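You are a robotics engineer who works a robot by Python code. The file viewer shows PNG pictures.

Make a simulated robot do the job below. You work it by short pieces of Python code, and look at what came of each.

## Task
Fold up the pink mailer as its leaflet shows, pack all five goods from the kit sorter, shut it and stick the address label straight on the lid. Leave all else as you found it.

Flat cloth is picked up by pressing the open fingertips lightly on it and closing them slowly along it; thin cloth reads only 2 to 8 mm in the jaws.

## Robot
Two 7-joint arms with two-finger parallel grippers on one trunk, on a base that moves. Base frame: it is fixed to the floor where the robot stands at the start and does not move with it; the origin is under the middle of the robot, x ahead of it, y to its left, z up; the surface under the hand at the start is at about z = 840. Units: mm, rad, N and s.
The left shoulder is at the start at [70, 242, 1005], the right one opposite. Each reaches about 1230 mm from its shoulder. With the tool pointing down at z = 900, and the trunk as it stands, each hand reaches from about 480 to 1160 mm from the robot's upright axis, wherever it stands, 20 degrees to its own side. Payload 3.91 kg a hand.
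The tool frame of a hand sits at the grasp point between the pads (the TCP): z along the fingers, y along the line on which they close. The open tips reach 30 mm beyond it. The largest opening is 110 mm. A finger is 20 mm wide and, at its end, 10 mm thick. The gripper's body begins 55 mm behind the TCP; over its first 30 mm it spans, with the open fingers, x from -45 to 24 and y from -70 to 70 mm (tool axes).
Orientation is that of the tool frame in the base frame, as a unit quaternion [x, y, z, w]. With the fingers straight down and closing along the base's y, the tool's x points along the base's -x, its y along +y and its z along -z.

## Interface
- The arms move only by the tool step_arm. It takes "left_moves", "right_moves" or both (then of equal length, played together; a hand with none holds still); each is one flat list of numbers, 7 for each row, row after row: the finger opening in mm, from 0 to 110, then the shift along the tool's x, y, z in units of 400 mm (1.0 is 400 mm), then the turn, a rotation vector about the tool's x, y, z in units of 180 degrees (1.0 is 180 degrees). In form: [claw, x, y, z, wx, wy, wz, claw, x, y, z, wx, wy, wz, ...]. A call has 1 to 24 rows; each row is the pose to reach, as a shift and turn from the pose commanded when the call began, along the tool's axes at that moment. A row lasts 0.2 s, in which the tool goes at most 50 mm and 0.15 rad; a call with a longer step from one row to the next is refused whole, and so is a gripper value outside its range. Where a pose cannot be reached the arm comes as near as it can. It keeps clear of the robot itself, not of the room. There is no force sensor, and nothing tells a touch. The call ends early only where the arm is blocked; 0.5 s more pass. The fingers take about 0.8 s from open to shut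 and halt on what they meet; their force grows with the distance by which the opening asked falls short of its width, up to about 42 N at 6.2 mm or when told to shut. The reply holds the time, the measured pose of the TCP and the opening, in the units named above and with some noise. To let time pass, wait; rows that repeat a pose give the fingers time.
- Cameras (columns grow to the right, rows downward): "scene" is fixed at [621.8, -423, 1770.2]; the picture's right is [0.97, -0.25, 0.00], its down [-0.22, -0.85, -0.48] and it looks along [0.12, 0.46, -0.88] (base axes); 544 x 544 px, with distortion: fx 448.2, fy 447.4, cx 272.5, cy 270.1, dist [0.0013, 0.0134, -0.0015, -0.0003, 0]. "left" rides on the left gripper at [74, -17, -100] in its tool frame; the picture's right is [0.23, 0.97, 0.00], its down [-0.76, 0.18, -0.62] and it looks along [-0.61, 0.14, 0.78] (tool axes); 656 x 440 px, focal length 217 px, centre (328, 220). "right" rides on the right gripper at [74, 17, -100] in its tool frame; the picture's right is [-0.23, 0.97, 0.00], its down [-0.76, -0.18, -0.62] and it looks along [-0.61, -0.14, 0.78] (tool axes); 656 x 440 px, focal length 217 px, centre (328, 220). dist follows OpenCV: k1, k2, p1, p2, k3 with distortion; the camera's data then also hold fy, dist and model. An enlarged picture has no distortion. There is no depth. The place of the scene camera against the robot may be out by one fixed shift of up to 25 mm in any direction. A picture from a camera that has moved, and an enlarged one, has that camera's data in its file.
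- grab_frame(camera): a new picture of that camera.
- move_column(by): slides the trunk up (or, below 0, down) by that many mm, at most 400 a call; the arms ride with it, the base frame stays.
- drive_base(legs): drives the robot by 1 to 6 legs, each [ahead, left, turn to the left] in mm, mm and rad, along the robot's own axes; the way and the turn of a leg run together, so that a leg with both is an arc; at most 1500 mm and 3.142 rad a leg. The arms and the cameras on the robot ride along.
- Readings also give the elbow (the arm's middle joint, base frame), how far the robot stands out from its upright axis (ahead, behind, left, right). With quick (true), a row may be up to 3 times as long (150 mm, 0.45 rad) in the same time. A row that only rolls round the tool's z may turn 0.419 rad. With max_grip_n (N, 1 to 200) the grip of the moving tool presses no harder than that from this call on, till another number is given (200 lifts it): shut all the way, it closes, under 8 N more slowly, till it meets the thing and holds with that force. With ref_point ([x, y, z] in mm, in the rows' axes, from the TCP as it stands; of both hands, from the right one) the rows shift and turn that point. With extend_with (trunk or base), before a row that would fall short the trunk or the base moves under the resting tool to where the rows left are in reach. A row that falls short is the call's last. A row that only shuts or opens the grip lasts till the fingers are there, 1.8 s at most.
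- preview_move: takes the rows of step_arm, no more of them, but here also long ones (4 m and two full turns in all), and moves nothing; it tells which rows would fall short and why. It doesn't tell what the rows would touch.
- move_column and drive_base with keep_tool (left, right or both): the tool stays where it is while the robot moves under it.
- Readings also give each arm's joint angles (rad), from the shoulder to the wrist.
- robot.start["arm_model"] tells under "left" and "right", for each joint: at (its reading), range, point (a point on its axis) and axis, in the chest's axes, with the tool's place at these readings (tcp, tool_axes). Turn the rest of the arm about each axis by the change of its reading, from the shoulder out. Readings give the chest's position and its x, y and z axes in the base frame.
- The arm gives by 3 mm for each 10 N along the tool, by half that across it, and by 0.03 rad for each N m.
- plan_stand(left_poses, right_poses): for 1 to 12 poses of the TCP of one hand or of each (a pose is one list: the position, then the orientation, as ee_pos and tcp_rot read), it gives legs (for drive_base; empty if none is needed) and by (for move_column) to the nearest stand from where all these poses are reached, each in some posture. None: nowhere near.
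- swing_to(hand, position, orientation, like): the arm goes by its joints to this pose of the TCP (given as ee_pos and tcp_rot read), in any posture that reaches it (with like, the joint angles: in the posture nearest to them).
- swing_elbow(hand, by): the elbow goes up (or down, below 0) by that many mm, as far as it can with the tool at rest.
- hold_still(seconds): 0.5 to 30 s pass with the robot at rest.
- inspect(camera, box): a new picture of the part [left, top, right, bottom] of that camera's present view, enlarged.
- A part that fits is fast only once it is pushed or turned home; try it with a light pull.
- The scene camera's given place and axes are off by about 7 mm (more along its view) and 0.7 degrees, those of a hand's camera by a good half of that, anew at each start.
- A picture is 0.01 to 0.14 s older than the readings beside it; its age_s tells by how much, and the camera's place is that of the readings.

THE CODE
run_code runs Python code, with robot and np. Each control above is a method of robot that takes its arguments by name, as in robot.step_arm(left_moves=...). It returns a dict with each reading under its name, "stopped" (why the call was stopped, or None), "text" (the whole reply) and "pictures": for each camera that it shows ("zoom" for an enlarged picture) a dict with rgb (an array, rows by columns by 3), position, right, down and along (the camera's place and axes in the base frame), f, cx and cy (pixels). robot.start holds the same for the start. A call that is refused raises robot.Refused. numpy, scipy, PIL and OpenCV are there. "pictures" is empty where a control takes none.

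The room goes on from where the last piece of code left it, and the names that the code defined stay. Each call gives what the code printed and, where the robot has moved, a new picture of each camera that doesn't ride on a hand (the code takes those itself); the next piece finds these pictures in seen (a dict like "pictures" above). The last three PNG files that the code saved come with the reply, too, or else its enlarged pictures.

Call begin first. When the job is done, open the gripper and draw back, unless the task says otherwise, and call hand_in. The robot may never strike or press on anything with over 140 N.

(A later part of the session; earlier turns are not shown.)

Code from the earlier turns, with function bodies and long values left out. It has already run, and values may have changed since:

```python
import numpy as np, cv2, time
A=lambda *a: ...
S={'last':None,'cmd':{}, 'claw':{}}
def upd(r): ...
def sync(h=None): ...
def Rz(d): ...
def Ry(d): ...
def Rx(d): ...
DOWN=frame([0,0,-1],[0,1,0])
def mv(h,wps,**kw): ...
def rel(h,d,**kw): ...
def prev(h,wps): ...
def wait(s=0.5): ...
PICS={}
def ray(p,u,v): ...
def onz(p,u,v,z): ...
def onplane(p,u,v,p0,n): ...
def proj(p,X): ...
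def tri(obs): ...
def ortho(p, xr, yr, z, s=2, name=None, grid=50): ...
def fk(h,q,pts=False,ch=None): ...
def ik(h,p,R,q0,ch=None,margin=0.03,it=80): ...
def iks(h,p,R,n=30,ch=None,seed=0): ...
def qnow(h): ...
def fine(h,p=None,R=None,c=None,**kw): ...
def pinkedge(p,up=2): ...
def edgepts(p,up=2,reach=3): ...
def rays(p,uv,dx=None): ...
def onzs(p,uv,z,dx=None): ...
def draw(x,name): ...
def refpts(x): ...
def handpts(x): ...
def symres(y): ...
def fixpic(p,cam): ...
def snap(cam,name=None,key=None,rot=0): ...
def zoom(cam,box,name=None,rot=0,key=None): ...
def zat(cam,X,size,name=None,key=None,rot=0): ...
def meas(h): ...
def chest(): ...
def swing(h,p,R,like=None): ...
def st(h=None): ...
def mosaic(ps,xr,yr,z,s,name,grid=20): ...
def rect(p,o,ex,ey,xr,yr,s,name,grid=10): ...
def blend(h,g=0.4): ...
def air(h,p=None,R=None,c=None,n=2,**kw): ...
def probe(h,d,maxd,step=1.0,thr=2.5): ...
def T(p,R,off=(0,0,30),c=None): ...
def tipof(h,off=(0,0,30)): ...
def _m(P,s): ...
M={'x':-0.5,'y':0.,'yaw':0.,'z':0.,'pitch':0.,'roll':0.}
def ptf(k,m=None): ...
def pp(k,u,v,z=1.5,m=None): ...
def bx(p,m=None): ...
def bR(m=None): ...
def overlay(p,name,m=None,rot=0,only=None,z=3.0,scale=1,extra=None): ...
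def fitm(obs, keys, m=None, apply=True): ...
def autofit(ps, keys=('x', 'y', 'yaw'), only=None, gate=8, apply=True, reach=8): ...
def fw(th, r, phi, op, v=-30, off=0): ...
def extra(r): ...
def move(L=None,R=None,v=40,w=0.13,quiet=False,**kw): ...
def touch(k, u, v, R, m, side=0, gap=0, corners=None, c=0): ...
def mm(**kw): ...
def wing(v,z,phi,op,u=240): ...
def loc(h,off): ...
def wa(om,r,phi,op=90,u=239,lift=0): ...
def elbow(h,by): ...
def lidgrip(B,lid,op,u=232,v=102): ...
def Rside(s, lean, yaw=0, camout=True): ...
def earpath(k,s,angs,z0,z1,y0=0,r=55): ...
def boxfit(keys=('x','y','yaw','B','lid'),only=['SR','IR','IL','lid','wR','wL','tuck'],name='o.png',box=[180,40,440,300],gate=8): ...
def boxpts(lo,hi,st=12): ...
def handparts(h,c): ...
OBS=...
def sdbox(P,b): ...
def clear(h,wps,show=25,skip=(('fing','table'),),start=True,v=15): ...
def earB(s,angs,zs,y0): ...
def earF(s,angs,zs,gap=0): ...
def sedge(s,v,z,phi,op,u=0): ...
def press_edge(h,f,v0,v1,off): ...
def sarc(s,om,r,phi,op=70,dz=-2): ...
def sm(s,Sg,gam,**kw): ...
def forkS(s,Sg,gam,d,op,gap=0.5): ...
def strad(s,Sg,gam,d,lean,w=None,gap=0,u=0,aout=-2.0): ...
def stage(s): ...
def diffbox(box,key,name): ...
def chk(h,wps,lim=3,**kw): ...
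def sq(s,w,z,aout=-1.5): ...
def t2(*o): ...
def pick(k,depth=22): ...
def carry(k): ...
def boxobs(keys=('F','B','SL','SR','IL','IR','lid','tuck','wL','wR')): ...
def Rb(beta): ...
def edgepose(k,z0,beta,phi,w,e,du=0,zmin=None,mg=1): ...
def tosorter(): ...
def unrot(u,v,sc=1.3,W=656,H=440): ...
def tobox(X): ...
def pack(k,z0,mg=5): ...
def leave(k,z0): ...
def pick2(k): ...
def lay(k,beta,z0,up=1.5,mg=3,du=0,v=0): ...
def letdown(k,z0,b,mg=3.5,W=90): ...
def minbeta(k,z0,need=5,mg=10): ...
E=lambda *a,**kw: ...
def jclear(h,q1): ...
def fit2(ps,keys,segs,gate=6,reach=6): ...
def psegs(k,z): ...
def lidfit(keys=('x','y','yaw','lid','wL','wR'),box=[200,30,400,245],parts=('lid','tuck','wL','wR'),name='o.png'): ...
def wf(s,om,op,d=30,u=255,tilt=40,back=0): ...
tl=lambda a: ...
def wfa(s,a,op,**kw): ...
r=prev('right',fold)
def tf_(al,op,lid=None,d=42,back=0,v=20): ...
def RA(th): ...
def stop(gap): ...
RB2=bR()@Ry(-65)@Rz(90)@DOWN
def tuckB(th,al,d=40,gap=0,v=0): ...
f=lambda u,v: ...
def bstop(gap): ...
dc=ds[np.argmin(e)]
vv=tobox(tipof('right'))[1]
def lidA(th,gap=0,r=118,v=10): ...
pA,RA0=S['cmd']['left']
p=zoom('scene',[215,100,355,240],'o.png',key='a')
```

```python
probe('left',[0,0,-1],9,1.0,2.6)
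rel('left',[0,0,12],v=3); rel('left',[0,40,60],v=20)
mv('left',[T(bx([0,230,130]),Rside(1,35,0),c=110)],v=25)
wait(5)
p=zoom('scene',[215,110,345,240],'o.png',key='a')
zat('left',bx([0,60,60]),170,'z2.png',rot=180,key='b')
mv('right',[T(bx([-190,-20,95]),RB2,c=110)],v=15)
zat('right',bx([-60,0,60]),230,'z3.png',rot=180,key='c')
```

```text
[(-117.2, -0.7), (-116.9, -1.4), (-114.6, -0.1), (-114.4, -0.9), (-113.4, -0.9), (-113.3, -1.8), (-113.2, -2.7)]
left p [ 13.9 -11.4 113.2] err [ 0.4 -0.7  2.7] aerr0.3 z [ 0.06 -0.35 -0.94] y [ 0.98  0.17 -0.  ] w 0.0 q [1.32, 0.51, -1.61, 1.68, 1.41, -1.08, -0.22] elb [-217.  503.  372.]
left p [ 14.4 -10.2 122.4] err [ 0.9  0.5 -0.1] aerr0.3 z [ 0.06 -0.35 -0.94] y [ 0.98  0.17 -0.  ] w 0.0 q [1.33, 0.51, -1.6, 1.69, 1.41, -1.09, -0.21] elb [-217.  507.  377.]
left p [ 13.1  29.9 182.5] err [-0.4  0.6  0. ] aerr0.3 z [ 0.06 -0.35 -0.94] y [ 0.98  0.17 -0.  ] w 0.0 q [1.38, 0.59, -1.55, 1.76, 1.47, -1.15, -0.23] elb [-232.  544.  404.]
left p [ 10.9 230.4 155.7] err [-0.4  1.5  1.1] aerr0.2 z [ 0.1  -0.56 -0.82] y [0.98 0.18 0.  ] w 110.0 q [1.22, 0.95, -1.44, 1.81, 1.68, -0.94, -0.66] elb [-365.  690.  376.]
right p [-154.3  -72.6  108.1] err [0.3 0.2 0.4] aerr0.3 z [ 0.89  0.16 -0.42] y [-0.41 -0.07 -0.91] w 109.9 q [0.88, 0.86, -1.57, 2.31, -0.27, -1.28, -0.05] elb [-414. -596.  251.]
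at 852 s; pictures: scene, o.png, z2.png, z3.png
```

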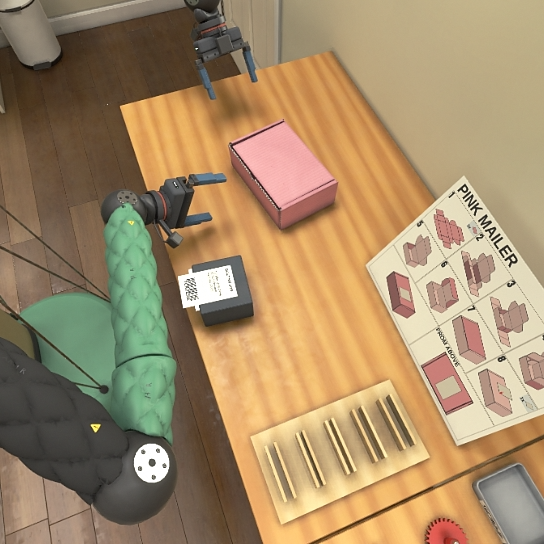

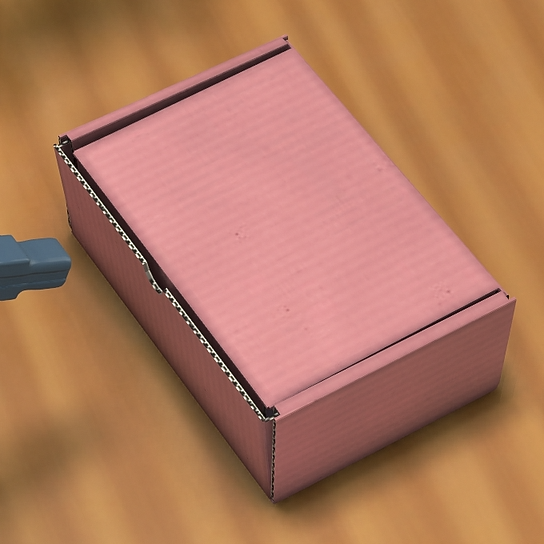

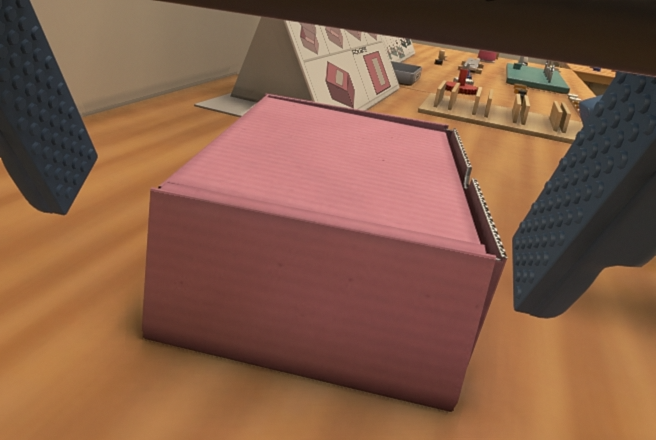

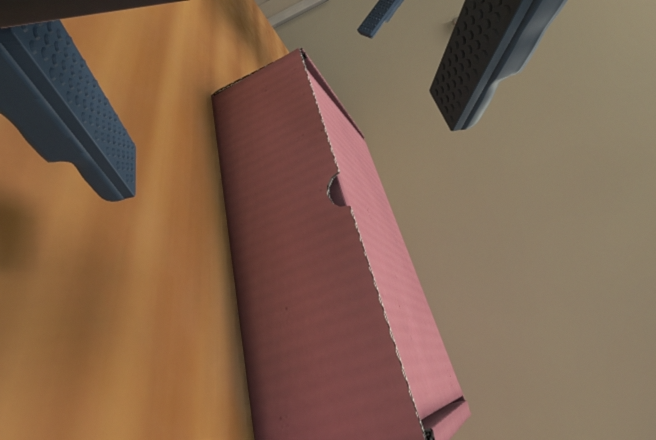

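```python
pa=PICS['a']; pb=PICS['b']; M.update(tuck=90,wL=90,wR=90,lid=90)
ub=lambda u,v:(655-u,439-v)
fitm([(pa,274,502,'base',-80.5,-121.5,0),(pa,498,391,'base',80.3,-121.5,0),(pa,516,300,'SR',80.3,-205,0),(pa,75,152,'lid',317,110,0),(pa,56,147,'F',-161.3,118,1.5),(pa,267,418,'F',-161.3,-118,1.5),(pa,501,289,'lid',161,-110,0),(pa,292,47,'lid',161,110,0),(pa,286,37,'SL',80.3,205,0),
 (pb,*ub(143,338),'base',80.3,121.5,0),(pb,*ub(454,410),'base',-80.3,121.5,0),(pb,*ub(151,189),'SL',80.3,205,0),(pb,*ub(504,260),'F',-161.3,118,1.5)],['x','y','yaw','lid','F','B'])
boxobs(('F','B','SL','SR','lid'))
mv('right',[T([-200,-120,200],Ry(-50)@Rz(90)@DOWN)],v=25)
r=upd(robot.drive_base(legs=[[-130,-60,0]],keep_tool='both')); print(extra(r)); sync(); st()
RLb=Rz(-8)@Ry(-65)@Rz(90)@DOWN
mv('right',[T([-300,-250,170],RLb),T([-320,-250,110],RLb)],v=25); air('right')
snap('right','r.png',rot=180)
zat('right',[-240,-258,78],130,'z1.png',rot=180,key='l1')
zat('scene',[-220,-265,78],90,'z2.png',key='l0')
```

```text
{'x': 55.7, 'y': -13.7, 'yaw': 10.2, 'lid': 90.4, 'F': 86.4, 'B': 91.2} [-1.   5.5  0.7 -0.9  1.1 -2.9 -3.2  0.5 -0.8 -1.6 -1.4  3.7  0.8 -2.5  1.5  0.2  0.5 -4.1  0.1 -0.3 -0.2 -2.4 -1.2  3.3  1.9  2.1]
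MSG ['right hand out of reach, approached as far as the arm can: row 5 (row 5: joint 4 at its end (1 is at the shoulder); short by 5.0 mm and 0.017 rad)']
STOPPED None far True
right p [-209.7 -110.3  196.8] err [ 13.3   9.7 -22.5] aerr3.6 z [ 0.8   0.03 -0.6 ] y [-0.6  -0.01 -0.8 ] w 109.9 q [0.96, 0.91, -1.46, 2.52, 0.12, -1.58, -0.09] elb [-408. -616.  291.]
Traceback (most recent call last):
  File "code108", line 7, in <module>
    mv('right',[T([-200,-120,200],Ry(-50)@Rz(90)@DOWN)],v=25)
    ~~^^^^^^^^^^^^^^^^^^^^^^^^^^^^^^^^^^^^^^^^^^^^^^^^^^^^^^^
  File "code28", line 23, in move
    if not ok and S.get('strict',True): raise RuntimeError('move fell short')
                                        ^^^^^^^^^^^^^^^^^^^^^^^^^^^^^^^^^^^^^
RuntimeError: move fell short
at 853 s; pictures: scene
```

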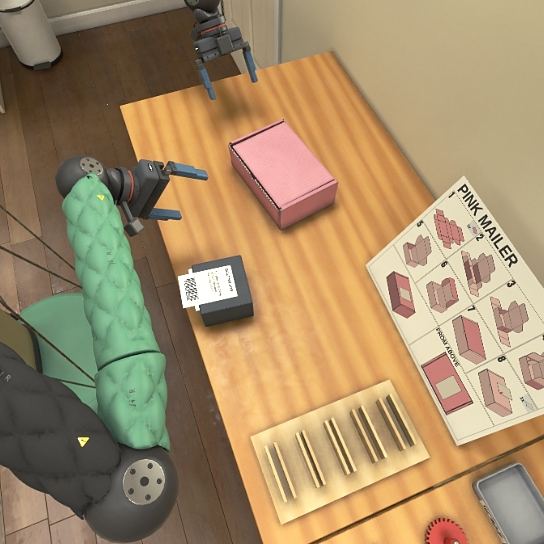

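```python
import inspect as _i
st()
print(M)
print({k:v for k,v in OBS.items()} if isinstance(OBS,dict) else OBS)
p=snap('scene','sc.png','sc110')
```

```text
left p [ 12.7 228.4 155.2] err [ 1.5 -0.6  0.6] aerr0.2 z [ 0.1  -0.56 -0.82] y [0.98 0.18 0.  ] w 110.0 q [1.22, 0.95, -1.44, 1.81, 1.68, -0.94, -0.66] elb [-365.  690.  376.]
right p [-209.7 -110.3  196.8] err [0. 0. 0.] aerr0.0 z [ 0.8   0.03 -0.6 ] y [-0.6  -0.01 -0.8 ] w 109.9 q [0.96, 0.91, -1.46, 2.52, 0.12, -1.58, -0.09] elb [-408. -616.  291.]
{'x': np.float64(55.70426506318569), 'y': np.float64(-13.683046228787173), 'yaw': np.float64(10.23873720932821), 'z': 0.0, 'pitch': 0.0, 'roll': 0.0, 'F': np.float64(86.42316386911158), 'B': np.float64(91.20000639635195), 'lid': np.float64(90.39422513197982), 'tuck': 90, 'eFL': 88, 'eBL': 90, 'wL': 90, 'SL': 90, 'spL': 90, 'IL': 90, 'eFR': 91, 'eBR': 90, 'wR': 90, 'SR': 90, 'spR': 90, 'IR': 90}
{'disp': (array([-185.5, -269. ,   38.5]), array([[ 0.99026807,  0.1391731 ,  0.        ],
       [-0.1391731 ,  0.99026807, -0.        ],
       [-0.        ,  0.        ,  1.        ]]), array([56. , 59. , 38.5])), 'label': (array([-215., -265.,   77.]), array([[ 0.99026807,  0.1391731 ,  0.        ],
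       [-0.1391731 ,  0.99026807, -0.        ],
       [-0.        ,  0.        ,  1.        ]]), array([60., 40.,  2.])), 'sorter': (array([ -86., -647.,   72.]), array([[1., 0., 0.],
       [0., 1., 0.],
       [0., 0., 1.]]), array([150.,  90.,  72.])), 'leaf': (array([ 228., -516.,  123.]), array([[ 0.81830878,  0.04536299,  0.57298598],
       [-0.03715918,  0.99897057, -0.02601914],
       [-0.57357644,  0.        ,  0.81915204]]), array([  4., 212., 150.])), 'wall': (array([510.,   0., 500.]), array([[1., 0., 0.],
       [0., 1., 0.],
       [0., 0., 1.]]), array([ 100., 2000., 1000.])), 'table': (array([  63., -800.,  -50.]), array([[1., 0., 0.],
       [0., 1., 0.],
       [0., 0., 1.]]), array([ 337., 1225.,   50.])), 'm_F': (array([-24.85007029, -28.23329099,  42.42013332]), array([[ 0.06139355, -0.17775011,  0.98215871],
       [ 0.0110893 ,  0.98407566,  0.17740385],
       [-0.99805203,  0.        ,  0.06238703]]), array([ 41. , 118. ,   1.5])), 'm_B': (array([132.89340289,   0.2593548 ,  42.64097503]), array([[-0.02060904, -0.17775011, -0.98385983],
       [-0.00372254,  0.98407566, -0.17771112],
       [ 0.99978068,  0.        , -0.02094253]]), array([ 41.15, 118.  ,   1.5 ])), 'm_SL': (array([ 34.37425229, 104.40603267,  43.5       ]), array([[ 0.98407566, -0.        ,  0.17775011],
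       [ 0.17775011,  0.        , -0.98407566],
       [ 0.        ,  1.        ,  0.        ]]), array([80.3, 42. ,  1.5])), 'm_SR': (array([  77.03427783, -131.77212513,   43.5       ]), array([[ 0.98407566, -0.        , -0.17775011],
       [ 0.17775011,  0.        ,  0.98407566],
       [ 0.        , -1.        ,  0.        ]]), array([80.3, 42. ,  1.5])), 'm_lid': (array([ 56.10410696, -13.6108242 ,  81.63416893]), array([[-0.98369474, -0.17775011,  0.02737797],
       [-0.1776813 ,  0.98407566,  0.00494519],
       [-0.027821  ,  0.        , -0.99961292]]), array([ 77.2, 110. ,   1.5]))}
at 853 s; pictures: sc.png
```

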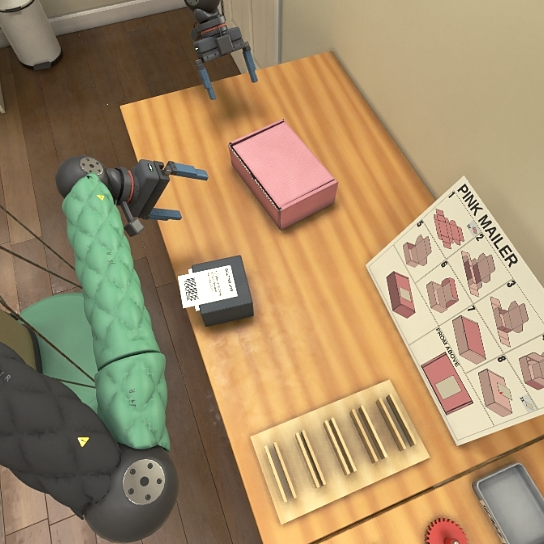

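```python
a=zoom('scene',[165,240,265,340],'z1.png',key='lab_z')
b=zoom('scene',[380,300,544,450],'z2.png',key='leaf_z')
c=zoom('scene',[215,110,350,240],'z3.png',key='box_z')
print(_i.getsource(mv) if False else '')
```

```text
at 853 s; pictures: z1.png, z2.png, z3.png
```

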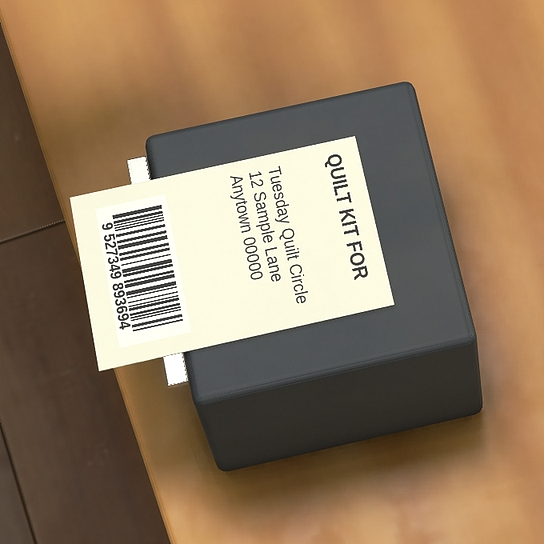

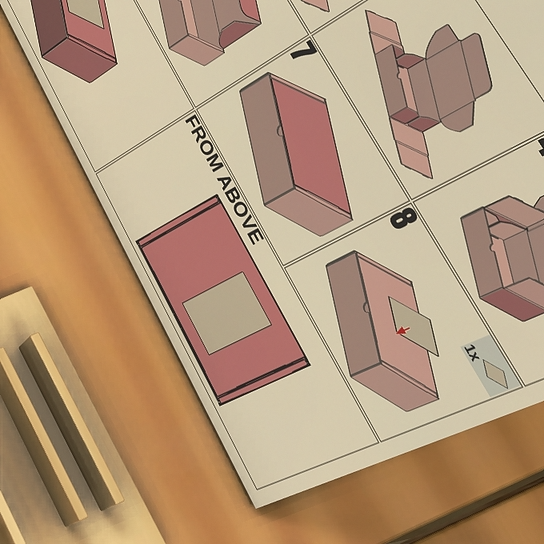

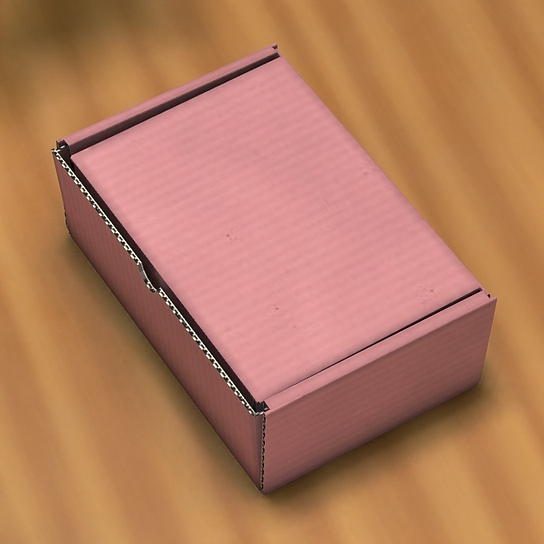

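```python
r=robot.drive_base(legs=[[-130,-50,0]],keep_tool='both')
upd(r); sync(); print(r['stopped']); print(r['text'][:1200]); st()
```

```text
None
t: 856.8
left_ee_pos: [772.4, 517.7, 995.9]
left_tcp_rot: [0.567, 0.767, -0.178, 0.243]
left_gripper_width: 110.0
left_joint angles: [1.244, 0.817, -1.393, 1.436, 1.831, -1.056, -0.922]
left_elbow: [276.2, 826.2, 1214.7]
right_ee_pos: [592.7, 155.5, 1036.2]
right_tcp_rot: [0.678, -0.583, 0.289, -0.341]
right_gripper_width: 109.9
right_joint angles: [1.054, 0.763, -1.41, 2.262, 0.234, -1.48, -0.154]
right_elbow: [393.5, -367.1, 1134.7]
trunk travel left (down, up): [-780.0, 160.0]
robot x, y, heading: [-99.5, 169.8, 0.104]
stands out: [979.0, 270.0, 702.0, 673.0]
chest position: [-90.1, 172.4, 1333.4]
chest axes: [[0.9941, 0.1082, -0.0099], [-0.1082, 0.9941, -0.001], [0.0097, 0.002, 1.0]]
left p [ 12.4 228.9 155.2] err [0. 0. 0.] aerr0.0 z [ 0.1  -0.56 -0.82] y [0.98 0.18 0.  ] w 110.0 q [1.24, 0.82, -1.39, 1.44, 1.83, -1.06, -0.92] elb [-443.  595.  374.]
right p [-209.4 -109.2  195.5] err [0. 0. 0.] aerr0.0 z [ 0.8   0.03 -0.6 ] y [-0.6  -0.02 -0.8 ] w 109.9 q [1.05, 0.76, -1.41, 2.26, 0.23, -1.48, -0.15] elb [-470. -604.  294.]
at 857 s; pictures: scene
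```

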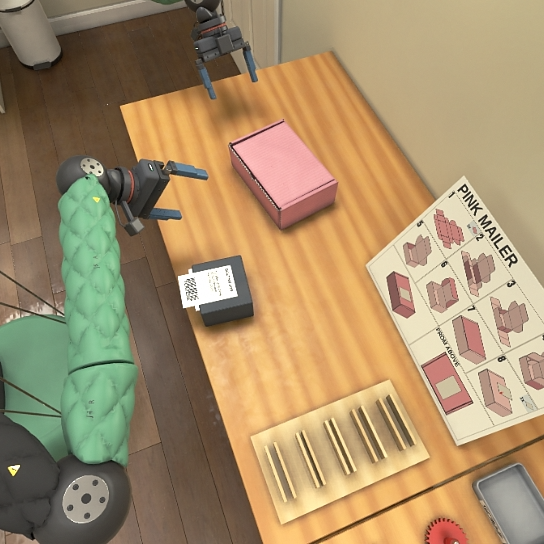

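```python
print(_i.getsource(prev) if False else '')
Rl=Rz(-8)@Ry(-90)@Rz(90)@DOWN
print(np.round(Rl,2))
R20=Rz(-8)@Ry(-70)@Rz(90)@DOWN
for wps in ([((-300,-170,190),R20,110)],
            [((-300,-170,190),R20,110),((-340,-245,120),Rl,110)],
            [((-300,-170,190),R20,110),((-340,-245,120),Rl,110),((-340,-245,77),Rl,110),((-285,-255,77),Rl,110)]):
    try: print(prev('right',wps))
    except Exception as e: print('ERR',e)
print(clear('right',wps))
```

```text
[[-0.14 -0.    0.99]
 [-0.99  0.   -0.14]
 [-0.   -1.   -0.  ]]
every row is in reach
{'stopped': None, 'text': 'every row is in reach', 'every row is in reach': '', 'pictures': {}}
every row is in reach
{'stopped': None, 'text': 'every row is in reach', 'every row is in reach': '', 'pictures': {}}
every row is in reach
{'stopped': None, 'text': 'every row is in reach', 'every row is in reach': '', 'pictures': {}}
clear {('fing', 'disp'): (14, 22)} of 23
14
at 857 s; pictures: scene
```

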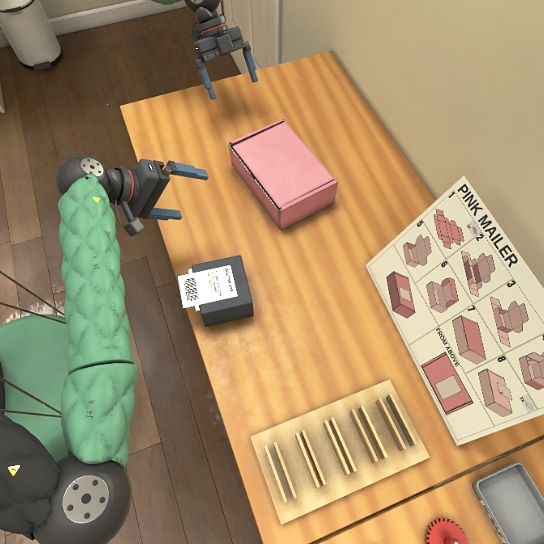

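```python
mv('right',[((-300,-170,190),R20,80),((-350,-243,115),Rl,70)],v=30,w=0.1)
air('right',(-350,-243,115),Rl)
st()
p=snap('right','r1.png','lab_r1')
print(p['position'],p['right'],p['down'],p['along'])
```

```text
right p [-348.4 -244.6  116.3] err [ 1.6 -1.6  1.3] aerr0.2 z [ 0.99 -0.14 -0.  ] y [-0. -0. -1.] w 69.9 q [0.76, 1.01, -1.69, 2.35, -0.9, -1.6, 0.22] elb [-618. -693.  256.]
right p [-350.6 -244.1  115.3] err [-0.6 -1.1  0.3] aerr0.2 z [ 0.99 -0.14 -0.  ] y [-0. -0. -1.] w 69.9 q [0.75, 1.0, -1.69, 2.35, -0.9, -1.61, 0.22] elb [-621. -693.  257.]
left p [ 12.5 228.  154.8] err [ 0.1 -0.9 -0.4] aerr0.1 z [ 0.1  -0.56 -0.82] y [0.98 0.18 0.  ] w 110.0 q [1.24, 0.82, -1.39, 1.43, 1.83, -1.06, -0.92] elb [-444.  593.  371.]
right p [-350.6 -244.1  115.3] err [-0.6 -1.1  0.3] aerr0.2 z [ 0.99 -0.14 -0.  ] y [-0. -0. -1.] w 69.9 q [0.75, 1.0, -1.69, 2.35, -0.9, -1.61, 0.22] elb [-621. -693.  257.]
[-458.58522954 -305.90071429   99.23947479] [ 0.01502054  0.21674385 -0.97609993] [-0.50717069  0.8429961   0.17928505] [0.86167981 0.49239705 0.12255419]
at 860 s; pictures: scene, r1.png
```

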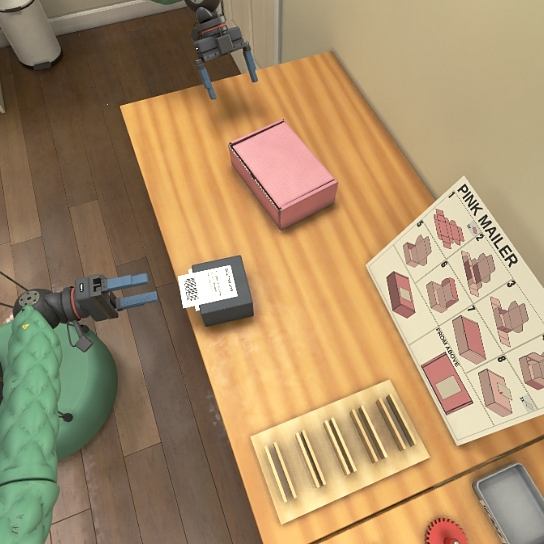

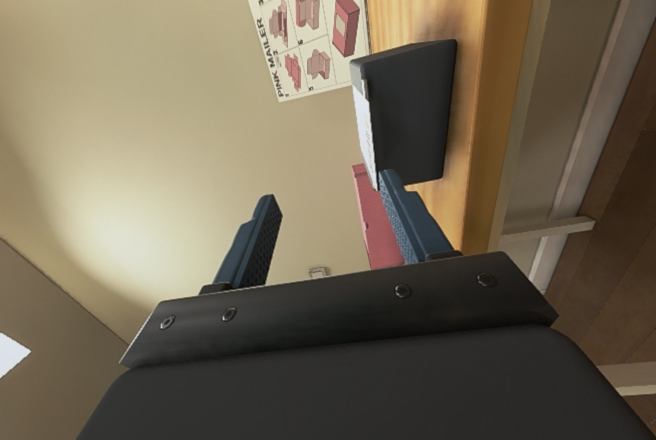

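```python
z=zoom('right',[290,30,470,210],'z1.png',key='lab_r1z')
from PIL import Image
im=Image.fromarray(z['rgb']); print(im.size, z['f'],z['cx'],z['cy'])
pz=PICS['lab_z']
cs=[(71,197),(355,136),(394,304),(99,370)]
for zz in (74,77,80):
    print(zz,[np.round(onz(pz,u,v,zz),1) for u,v in cs])
for u,v in cs:
    X=onz(pz,u,v,77); print(np.round(X,1), np.round(proj(z,X),1))
```

```text
(656, 440) 530.3 200.9 464.4
74 [array([-265.3, -218.3,   74. ]), array([-153.2, -233.1,   74. ]), array([-163., -308.,   74.]), array([-275.5, -293.2,   74. ])]
77 [array([-265.2, -220. ,   77. ]), array([-153.5, -234.7,   77. ]), array([-163.2, -309.4,   77. ]), array([-275.3, -294.7,   77. ])]
80 [array([-265.1, -221.7,   80. ]), array([-153.8, -236.4,   80. ]), array([-163.5, -310.8,   80. ]), array([-275.2, -296.1,   80. ])]
[-265.2 -220.    77. ] [312.1 388.1]
[-153.5 -234.7   77. ] [275.8 287.1]
[-163.2 -309.4   77. ] [254.8 132.1]
[-275.3 -294.7   77. ] [289.6 175.7]
at 860 s; pictures: z1.png
```

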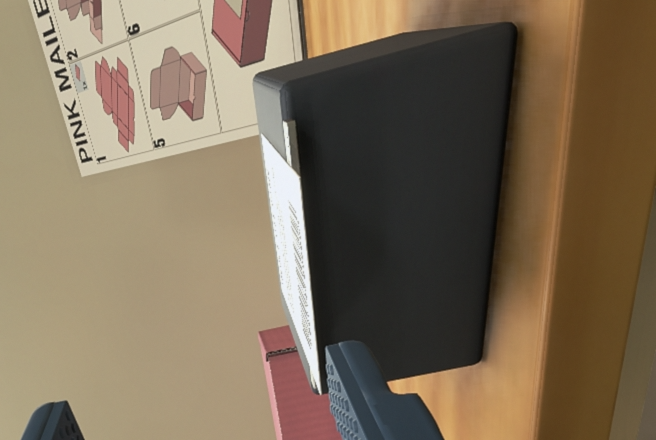

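```python
z=PICS['lab_r1z']
for nm,a,b in (('NR',(99,370),(299,175)),('NL',(71,197),(319,389)),('FR',(394,304),(261,134)),('barR',(168,385),(293,121))):
    print(nm,tri([(pz,*a),(z,*b)]))
z2=zoom('right',[345,60,395,120],'z1.png',key='lab_r1z2')
```

```text
NR (array([-275.44104093, -293.9036248 ,   74.40761402]), [0.4, 0.4])
NL (array([-265.25201004, -218.86195553,   74.52107526]), [0.2, 0.2])
FR (array([-162.9889746 , -308.01398975,   74.21271311]), [0.0, 0.0])
barR (array([-253.11802949, -308.0807625 ,   71.40870039]), [0.6, 0.6])
at 860 s; pictures: z1.png
```

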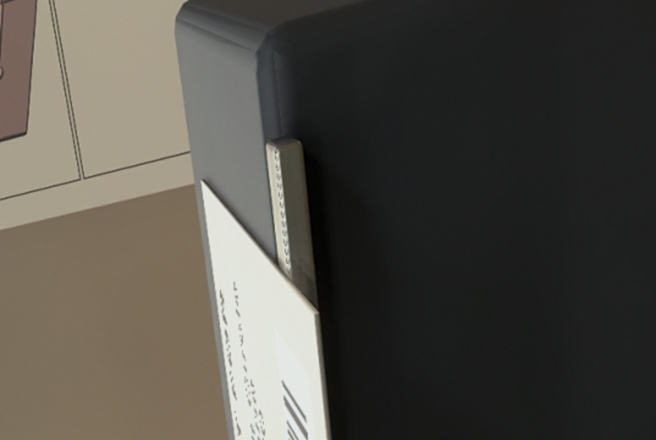

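```python
import cv2
src=np.float32([(137,241),(217,195),(310,366),(219,404)])
dst=np.float32([(-80,118),(80,118),(80,-118),(-80,-118)])
H=cv2.getPerspectiveTransform(src,dst)
lab=cv2.perspectiveTransform(np.float32([[(183,302),(241,272),(272,323),(209,353)]]),H)[0]
print(np.round(lab,1),lab.mean(0))
LY=-7.4
Rl=Rz(LY)@Ry(-90)@Rz(90)@DOWN
dl=Rl[:,2]
E0=np.array([-270.35,-256.4,74.4])
pg=E0+dl*(19-30)
pre=pg-dl*32
mv('right',[((-350,-246,80),Rl,30),(pre,Rl,30)],v=15)
air('right',pre,Rl)
z=zat('right',E0,200,'z1.png',key='lab_r2z')
print(np.round(proj(z,np.array([-275.44,-293.9,74.4])),1),np.round(proj(z,np.array([-265.25,-218.86,74.5])),1))
```

```text
[[-55.6  17.2]
 [ 54.8  17.8]
 [ 59.9 -54.3]
 [-55.5 -55.5]] [  0.891799 -18.703335]
right p [-313.  -251.6   72.6] err [-0.  -0.7 -1.8] aerr0.3 z [ 0.99 -0.13 -0.  ] y [-0.    0.01 -1.  ] w 30.2 q [0.76, 0.98, -1.69, 2.23, -0.89, -1.54, 0.3] elb [-609. -686.  252.]
right p [-313.8 -251.1   75.1] err [-0.8 -0.2  0.7] aerr0.4 z [ 0.99 -0.13  0.  ] y [ 0.   -0.01 -1.  ] w 30.2 q [0.76, 0.98, -1.69, 2.23, -0.9, -1.54, 0.29] elb [-607. -685.  249.]
[299.8 105.5] [350.5 306.6]
at 863 s; pictures: scene, z1.png
```

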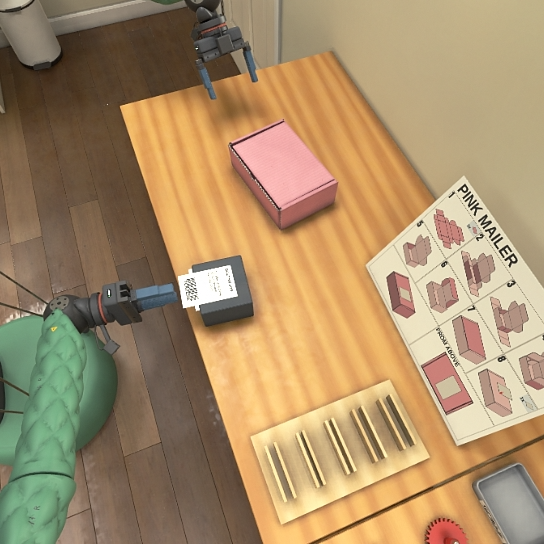

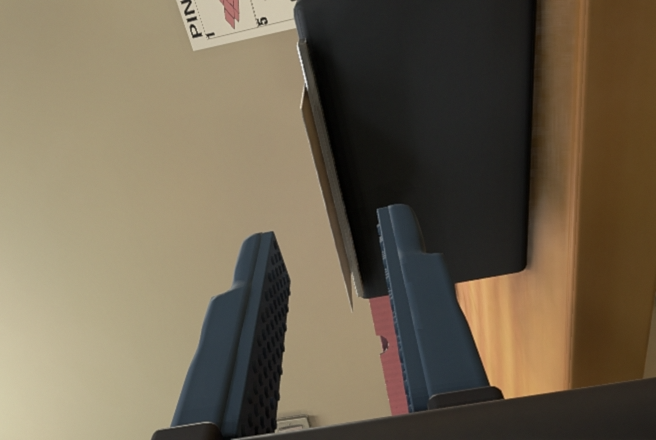

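```python
a=zoom('scene',[405,340,495,430],key='lf1')
b=zoom('scene',[365,250,455,340],key='lf2')
c=zoom('scene',[460,350,544,434],key='lf3')
# leaflet plane from its obstacle box
c0,Rb_,hs=OBS['leaf']
n=Rb_[:,0]; ey=Rb_[:,2]; ex=-Rb_[:,1]
print(n,ex,ey)
def rect2(p,name,s=4):
    h,w=p['rgb'].shape[:2]
    P=[onplane(p,u,v,c0,n) for u,v in ((0,0),(w,0),(w,h),(0,h))]
    xs=[(q-c0)@ex for q in P]; ys=[(q-c0)@ey for q in P]
    X,Y=np.meshgrid(np.arange(min(xs),max(xs),1/s),np.arange(max(ys),min(ys),-1/s))
    W=c0+X[...,None]*ex+Y[...,None]*ey
    d=W-np.array(p['position'])
    zc=d@np.array(p['along']); u=p['f']*(d@np.array(p['right']))/zc+p['cx']; v=p['f']*(d@np.array(p['down']))/zc+p['cy']
    im=cv2.remap(p['rgb'],u.astype(np.float32),v.astype(np.float32),cv2.INTER_CUBIC)
    Image.fromarray(im).save(name); print(im.shape)
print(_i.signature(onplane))
rect2(a,'l1.png'); rect2(b,'l2.png'); rect2(c,'l3.png')
```

```text
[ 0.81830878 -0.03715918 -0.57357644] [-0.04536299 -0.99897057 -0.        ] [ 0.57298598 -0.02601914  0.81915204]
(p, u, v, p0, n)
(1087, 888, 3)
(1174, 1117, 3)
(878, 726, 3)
at 863 s; pictures: l1.png, l2.png, l3.png
```

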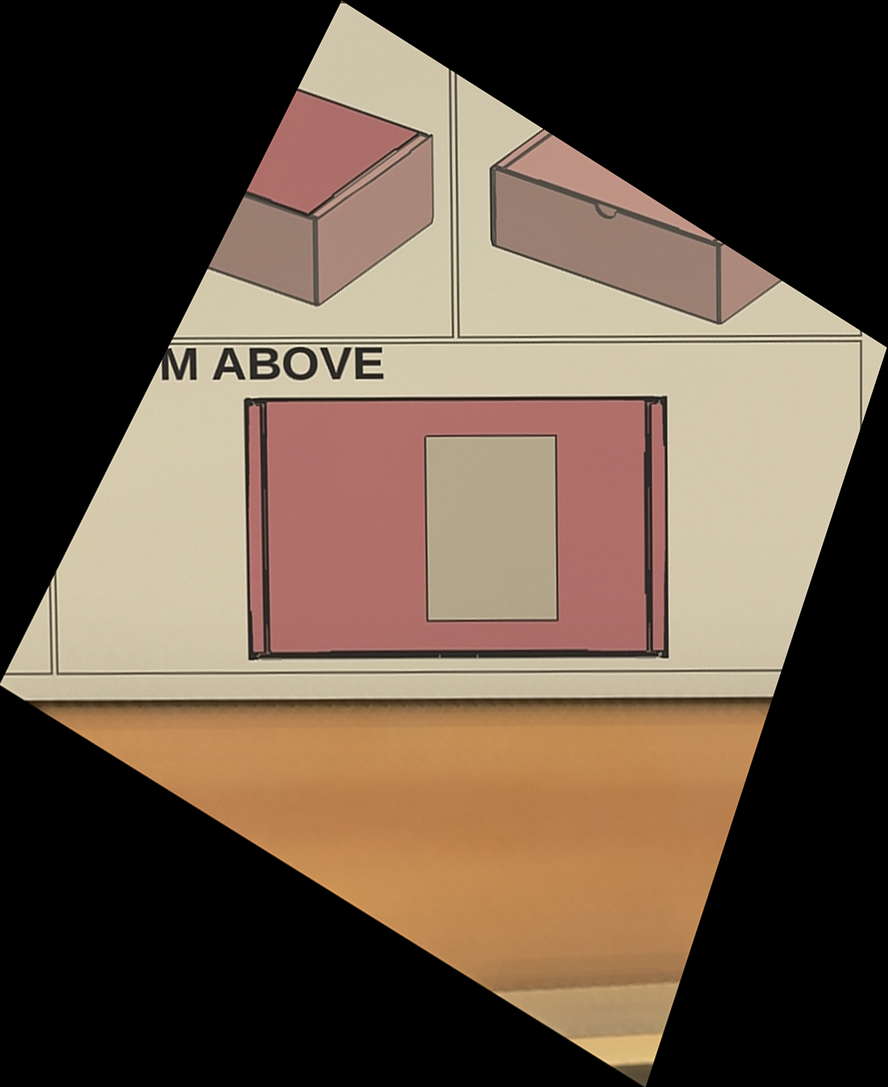

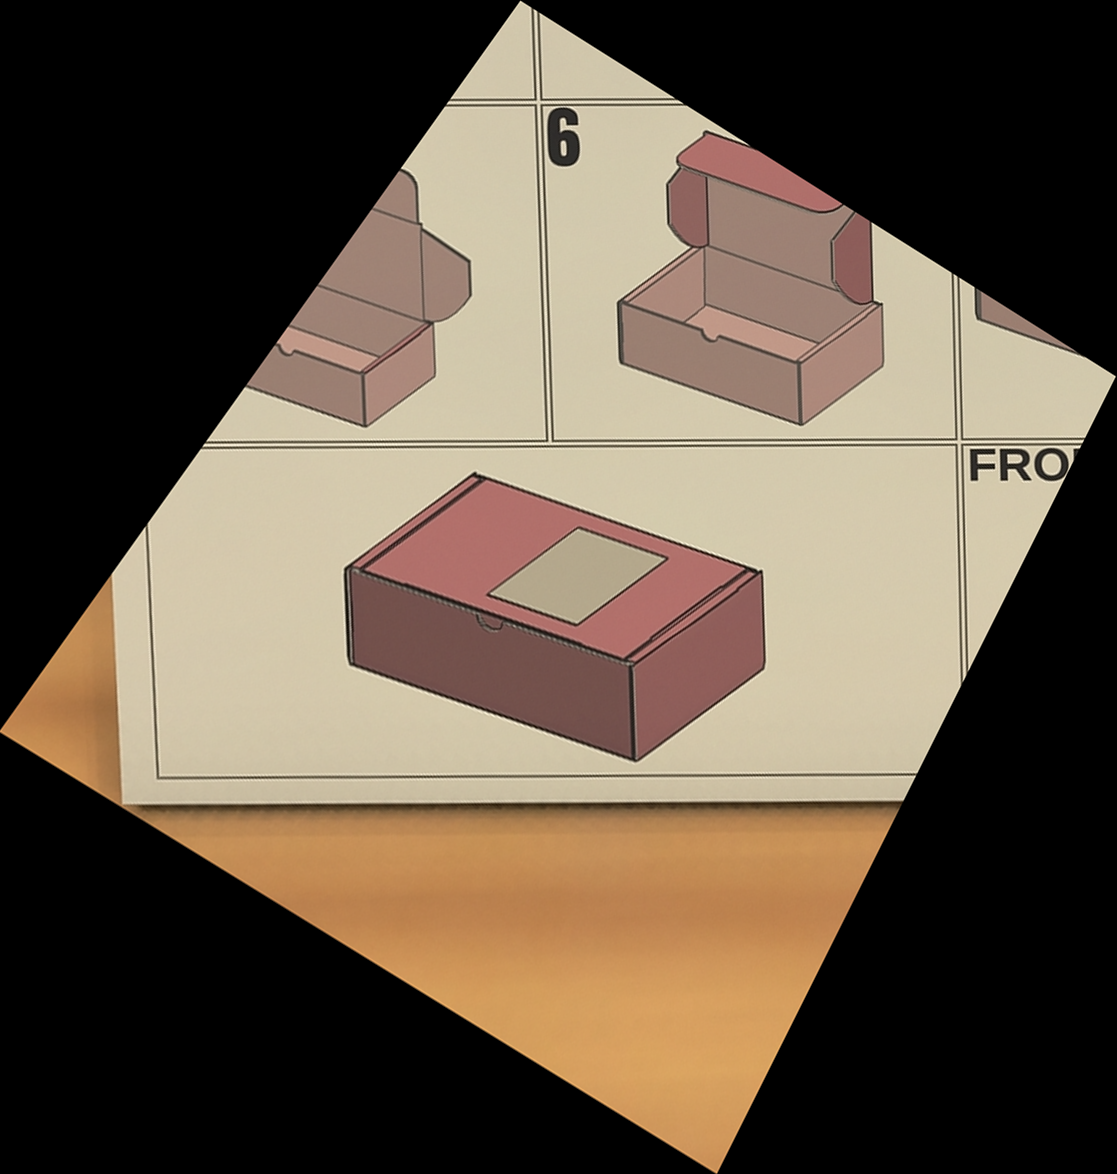

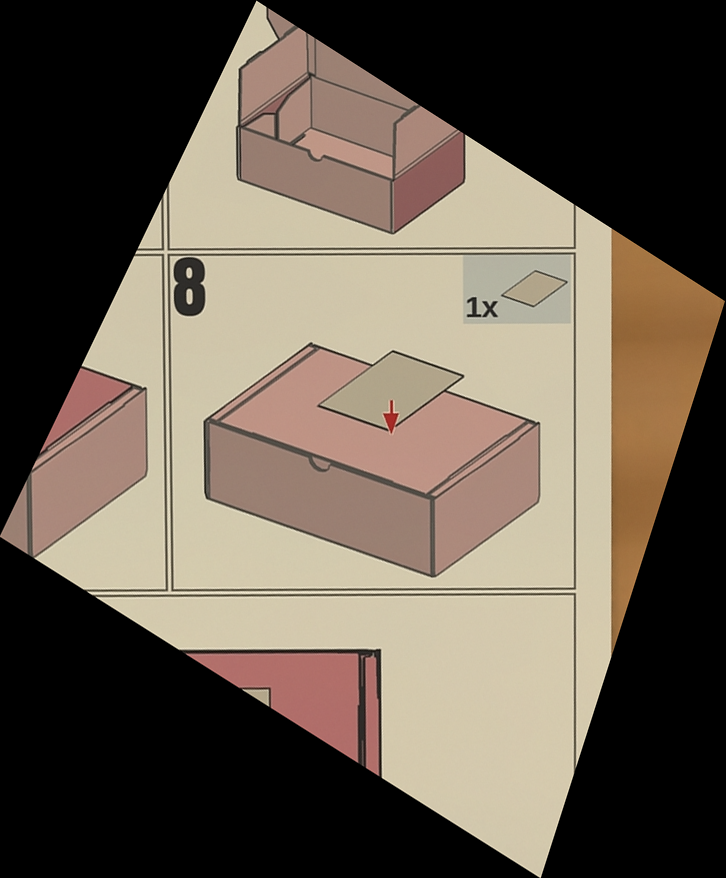

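```python
mv('right',[(pg,Rl,24)],v=8)
air('right',pg,Rl)
z=zat('right',E0,160,'z1.png',key='lab_r3z')
s=zoom('scene',[150,240,260,350],'z2.png',key='lab_s3')
print(np.round(proj(z,np.array([-275.44,-293.9,74.4])),1),np.round(proj(z,np.array([-265.25,-218.86,74.5])),1))
```

```text
right p [-279.9 -254.8   74.9] err [1.4 0.2 0.5] aerr0.3 z [ 0.99 -0.13  0.  ] y [ 0.  0. -1.] w 24.1 q [0.79, 0.97, -1.68, 2.18, -0.86, -1.5, 0.31] elb [-598. -681.  257.]
right p [-282.2 -254.4   75.5] err [-1.   0.6  1.1] aerr0.3 z [ 0.99 -0.13  0.  ] y [-0.   -0.01 -1.  ] w 24.1 q [0.79, 0.97, -1.68, 2.18, -0.86, -1.5, 0.3] elb [-599. -682.  256.]
[286.2  60.8] [359.8 337.3]
at 866 s; pictures: scene, z1.png, z2.png
```

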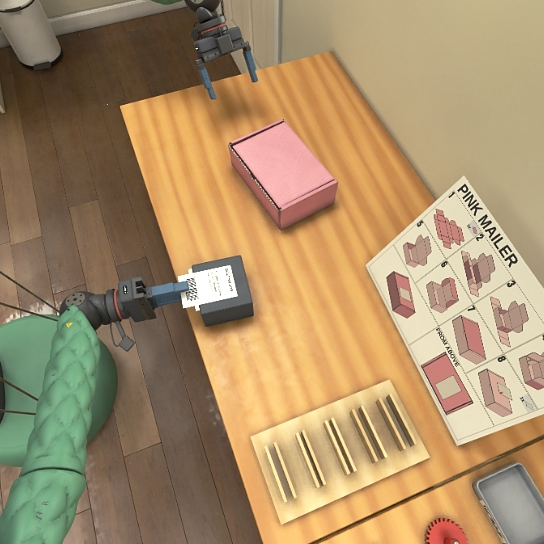

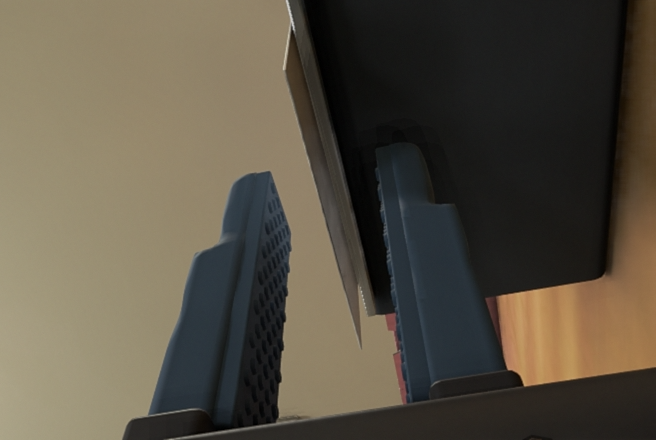

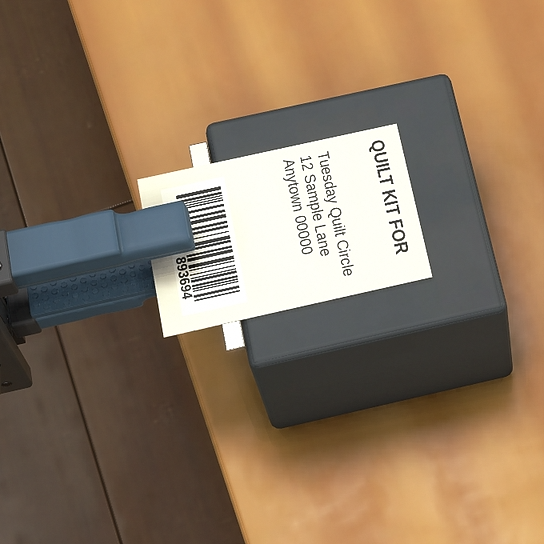

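```python
mv('right',[(pg+np.array([0,0,-0.5]),Rl,14)],v=8)
z=zat('right',E0,120,'z3.png',key='lab_r4a')
for c in (8,4,0):
    mv('right',[(pg+np.array([0,0,-0.5]),Rl,c)],v=8)
wait(0.6); st()
z=zat('right',E0,160,'z1.png',key='lab_r4z')
s=zoom('scene',[150,240,260,350],'z2.png',key='lab_s4')
```

```text
right p [-282.  -253.2   75. ] err [-0.7  1.8  1.1] aerr0.3 z [ 0.99 -0.13  0.  ] y [-0.   -0.01 -1.  ] w 14.3 q [0.79, 0.97, -1.68, 2.18, -0.85, -1.5, 0.3] elb [-596. -686.  255.]
right p [-282.5 -254.3   74. ] err [-1.3  0.6  0.1] aerr0.4 z [ 0.99 -0.13 -0.  ] y [-0.   -0.01 -1.  ] w 8.6 q [0.79, 0.97, -1.68, 2.18, -0.85, -1.5, 0.3] elb [-599. -681.  255.]
right p [-283.3 -254.5   74.4] err [-2.   0.4  0.5] aerr0.4 z [ 0.99 -0.13 -0.  ] y [-0.01 -0.   -1.  ] w 3.6 q [0.79, 0.97, -1.68, 2.19, -0.85, -1.5, 0.3] elb [-599. -681.  255.]
right p [-283.1 -254.1   74.4] err [-1.8  0.9  0.5] aerr0.1 z [ 0.99 -0.13 -0.  ] y [ 0.  0. -1.] w 0.0 q [0.79, 0.97, -1.67, 2.18, -0.86, -1.5, 0.31] elb [-598. -682.  255.]
left p [ 12.5 228.1 154.7] err [ 0.1 -0.8 -0.5] aerr0.1 z [ 0.1  -0.56 -0.82] y [0.98 0.18 0.  ] w 110.0 q [1.24, 0.82, -1.39, 1.43, 1.83, -1.06, -0.92] elb [-443.  593.  376.]
right p [-283.1 -254.1   74.4] err [-1.8  0.9  0.5] aerr0.1 z [ 0.99 -0.13 -0.  ] y [ 0.  0. -1.] w 0.0 q [0.79, 0.97, -1.67, 2.18, -0.86, -1.5, 0.31] elb [-598. -682.  255.]
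at 869 s; pictures: scene, z3.png, z1.png, z2.png
```

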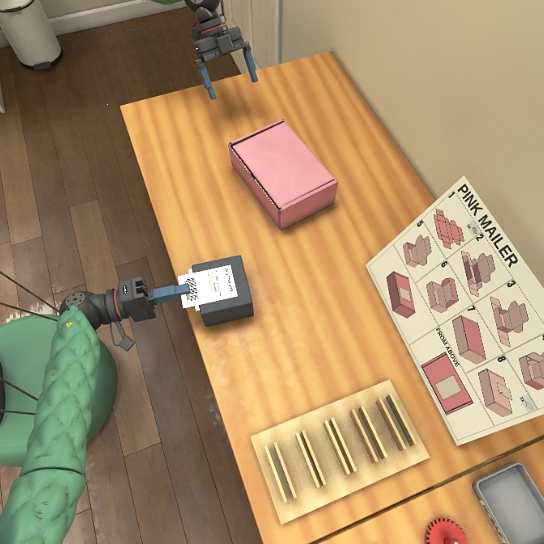

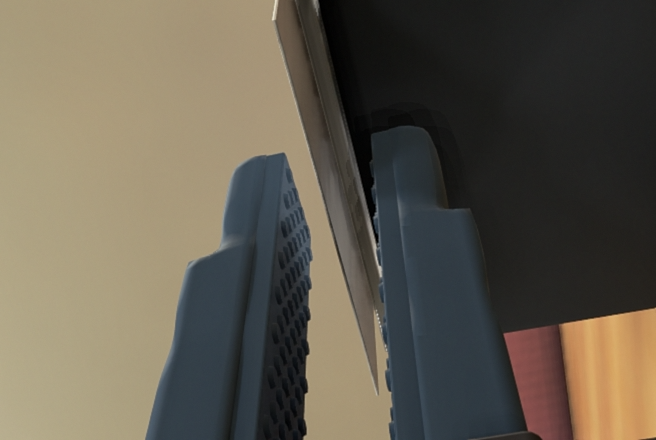

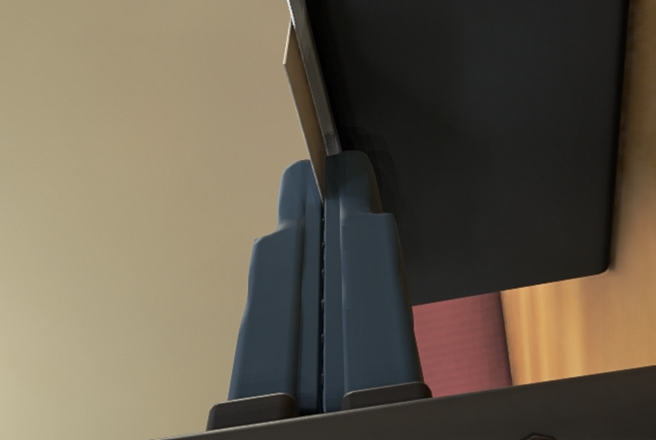

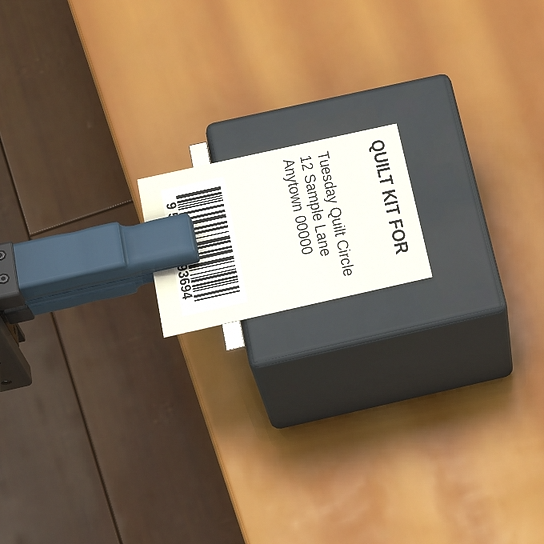

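```python
mv('right',[(pg-dl*10+np.array([0,0,2.]),Rl,0)],v=3)
z=zat('right',E0,200,'z1.png',key='lab_r5z')
s=zoom('scene',[150,240,260,350],'z2.png',key='lab_s5')
```

```text
right p [-292.3 -253.1   76.6] err [-1.1  0.6  0.2] aerr0.2 z [ 0.99 -0.13 -0.  ] y [-0.  0. -1.] w 0.0 q [0.78, 0.97, -1.67, 2.2, -0.86, -1.51, 0.3] elb [-604. -682.  254.]
at 870 s; pictures: scene, z1.png, z2.png
```

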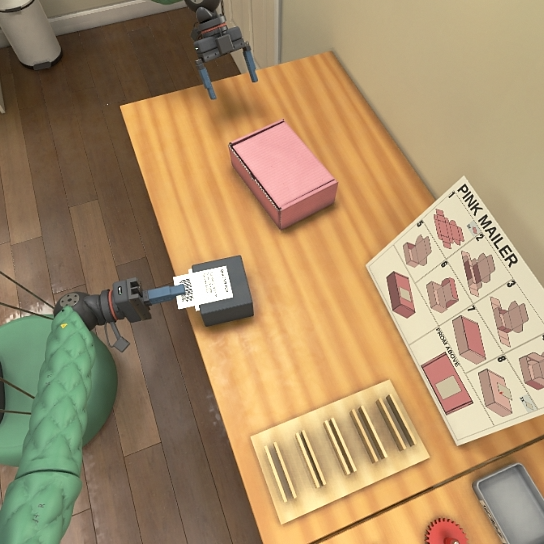

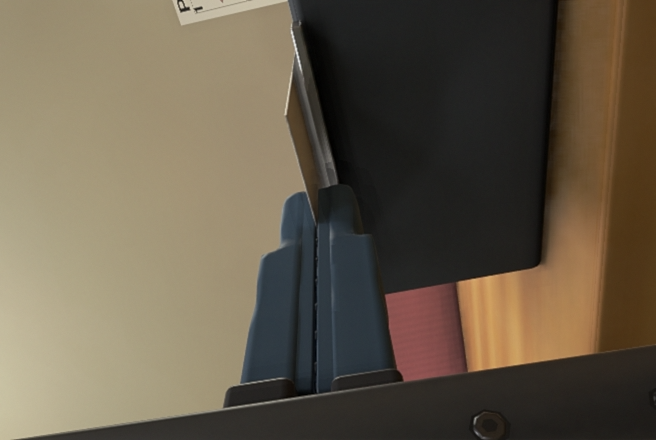

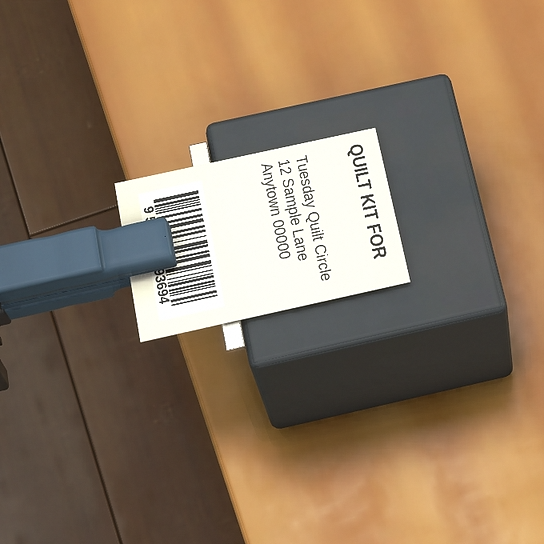

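```python
p1=pg-dl*14+np.array([0,0,12.])
p2=pg-dl*10+np.array([0,0,66.])
mv('right',[(p1,Rl,0),(p2,Rl,0)],v=10)
wait(0.5)
X=loc('right',(0,0,65))
z=zat('right',X,260,'z1.png',key='lab_r6z')
s=zat('scene',X,110,'z2.png',key='lab_s6')
st()
```

```text
right p [-292.4 -251.3  139.9] err [-1.3  2.4 -0.5] aerr0.3 z [ 0.99 -0.13 -0.  ] y [-0.  0. -1.] w 0.0 q [0.83, 1.01, -1.64, 2.31, -0.78, -1.52, 0.22] elb [-604. -696.  279.]
left p [ 12.6 228.  154.8] err [ 0.2 -0.9 -0.4] aerr0.0 z [ 0.1  -0.56 -0.82] y [0.98 0.18 0.  ] w 110.0 q [1.24, 0.82, -1.39, 1.43, 1.83, -1.06, -0.92] elb [-443.  595.  373.]
right p [-292.4 -251.5  139.7] err [-1.2  2.2 -0.7] aerr0.2 z [ 0.99 -0.13 -0.  ] y [-0.  0. -1.] w 0.0 q [0.83, 1.01, -1.64, 2.31, -0.78, -1.52, 0.22] elb [-601. -697.  278.]
at 873 s; pictures: scene, z1.png, z2.png
```

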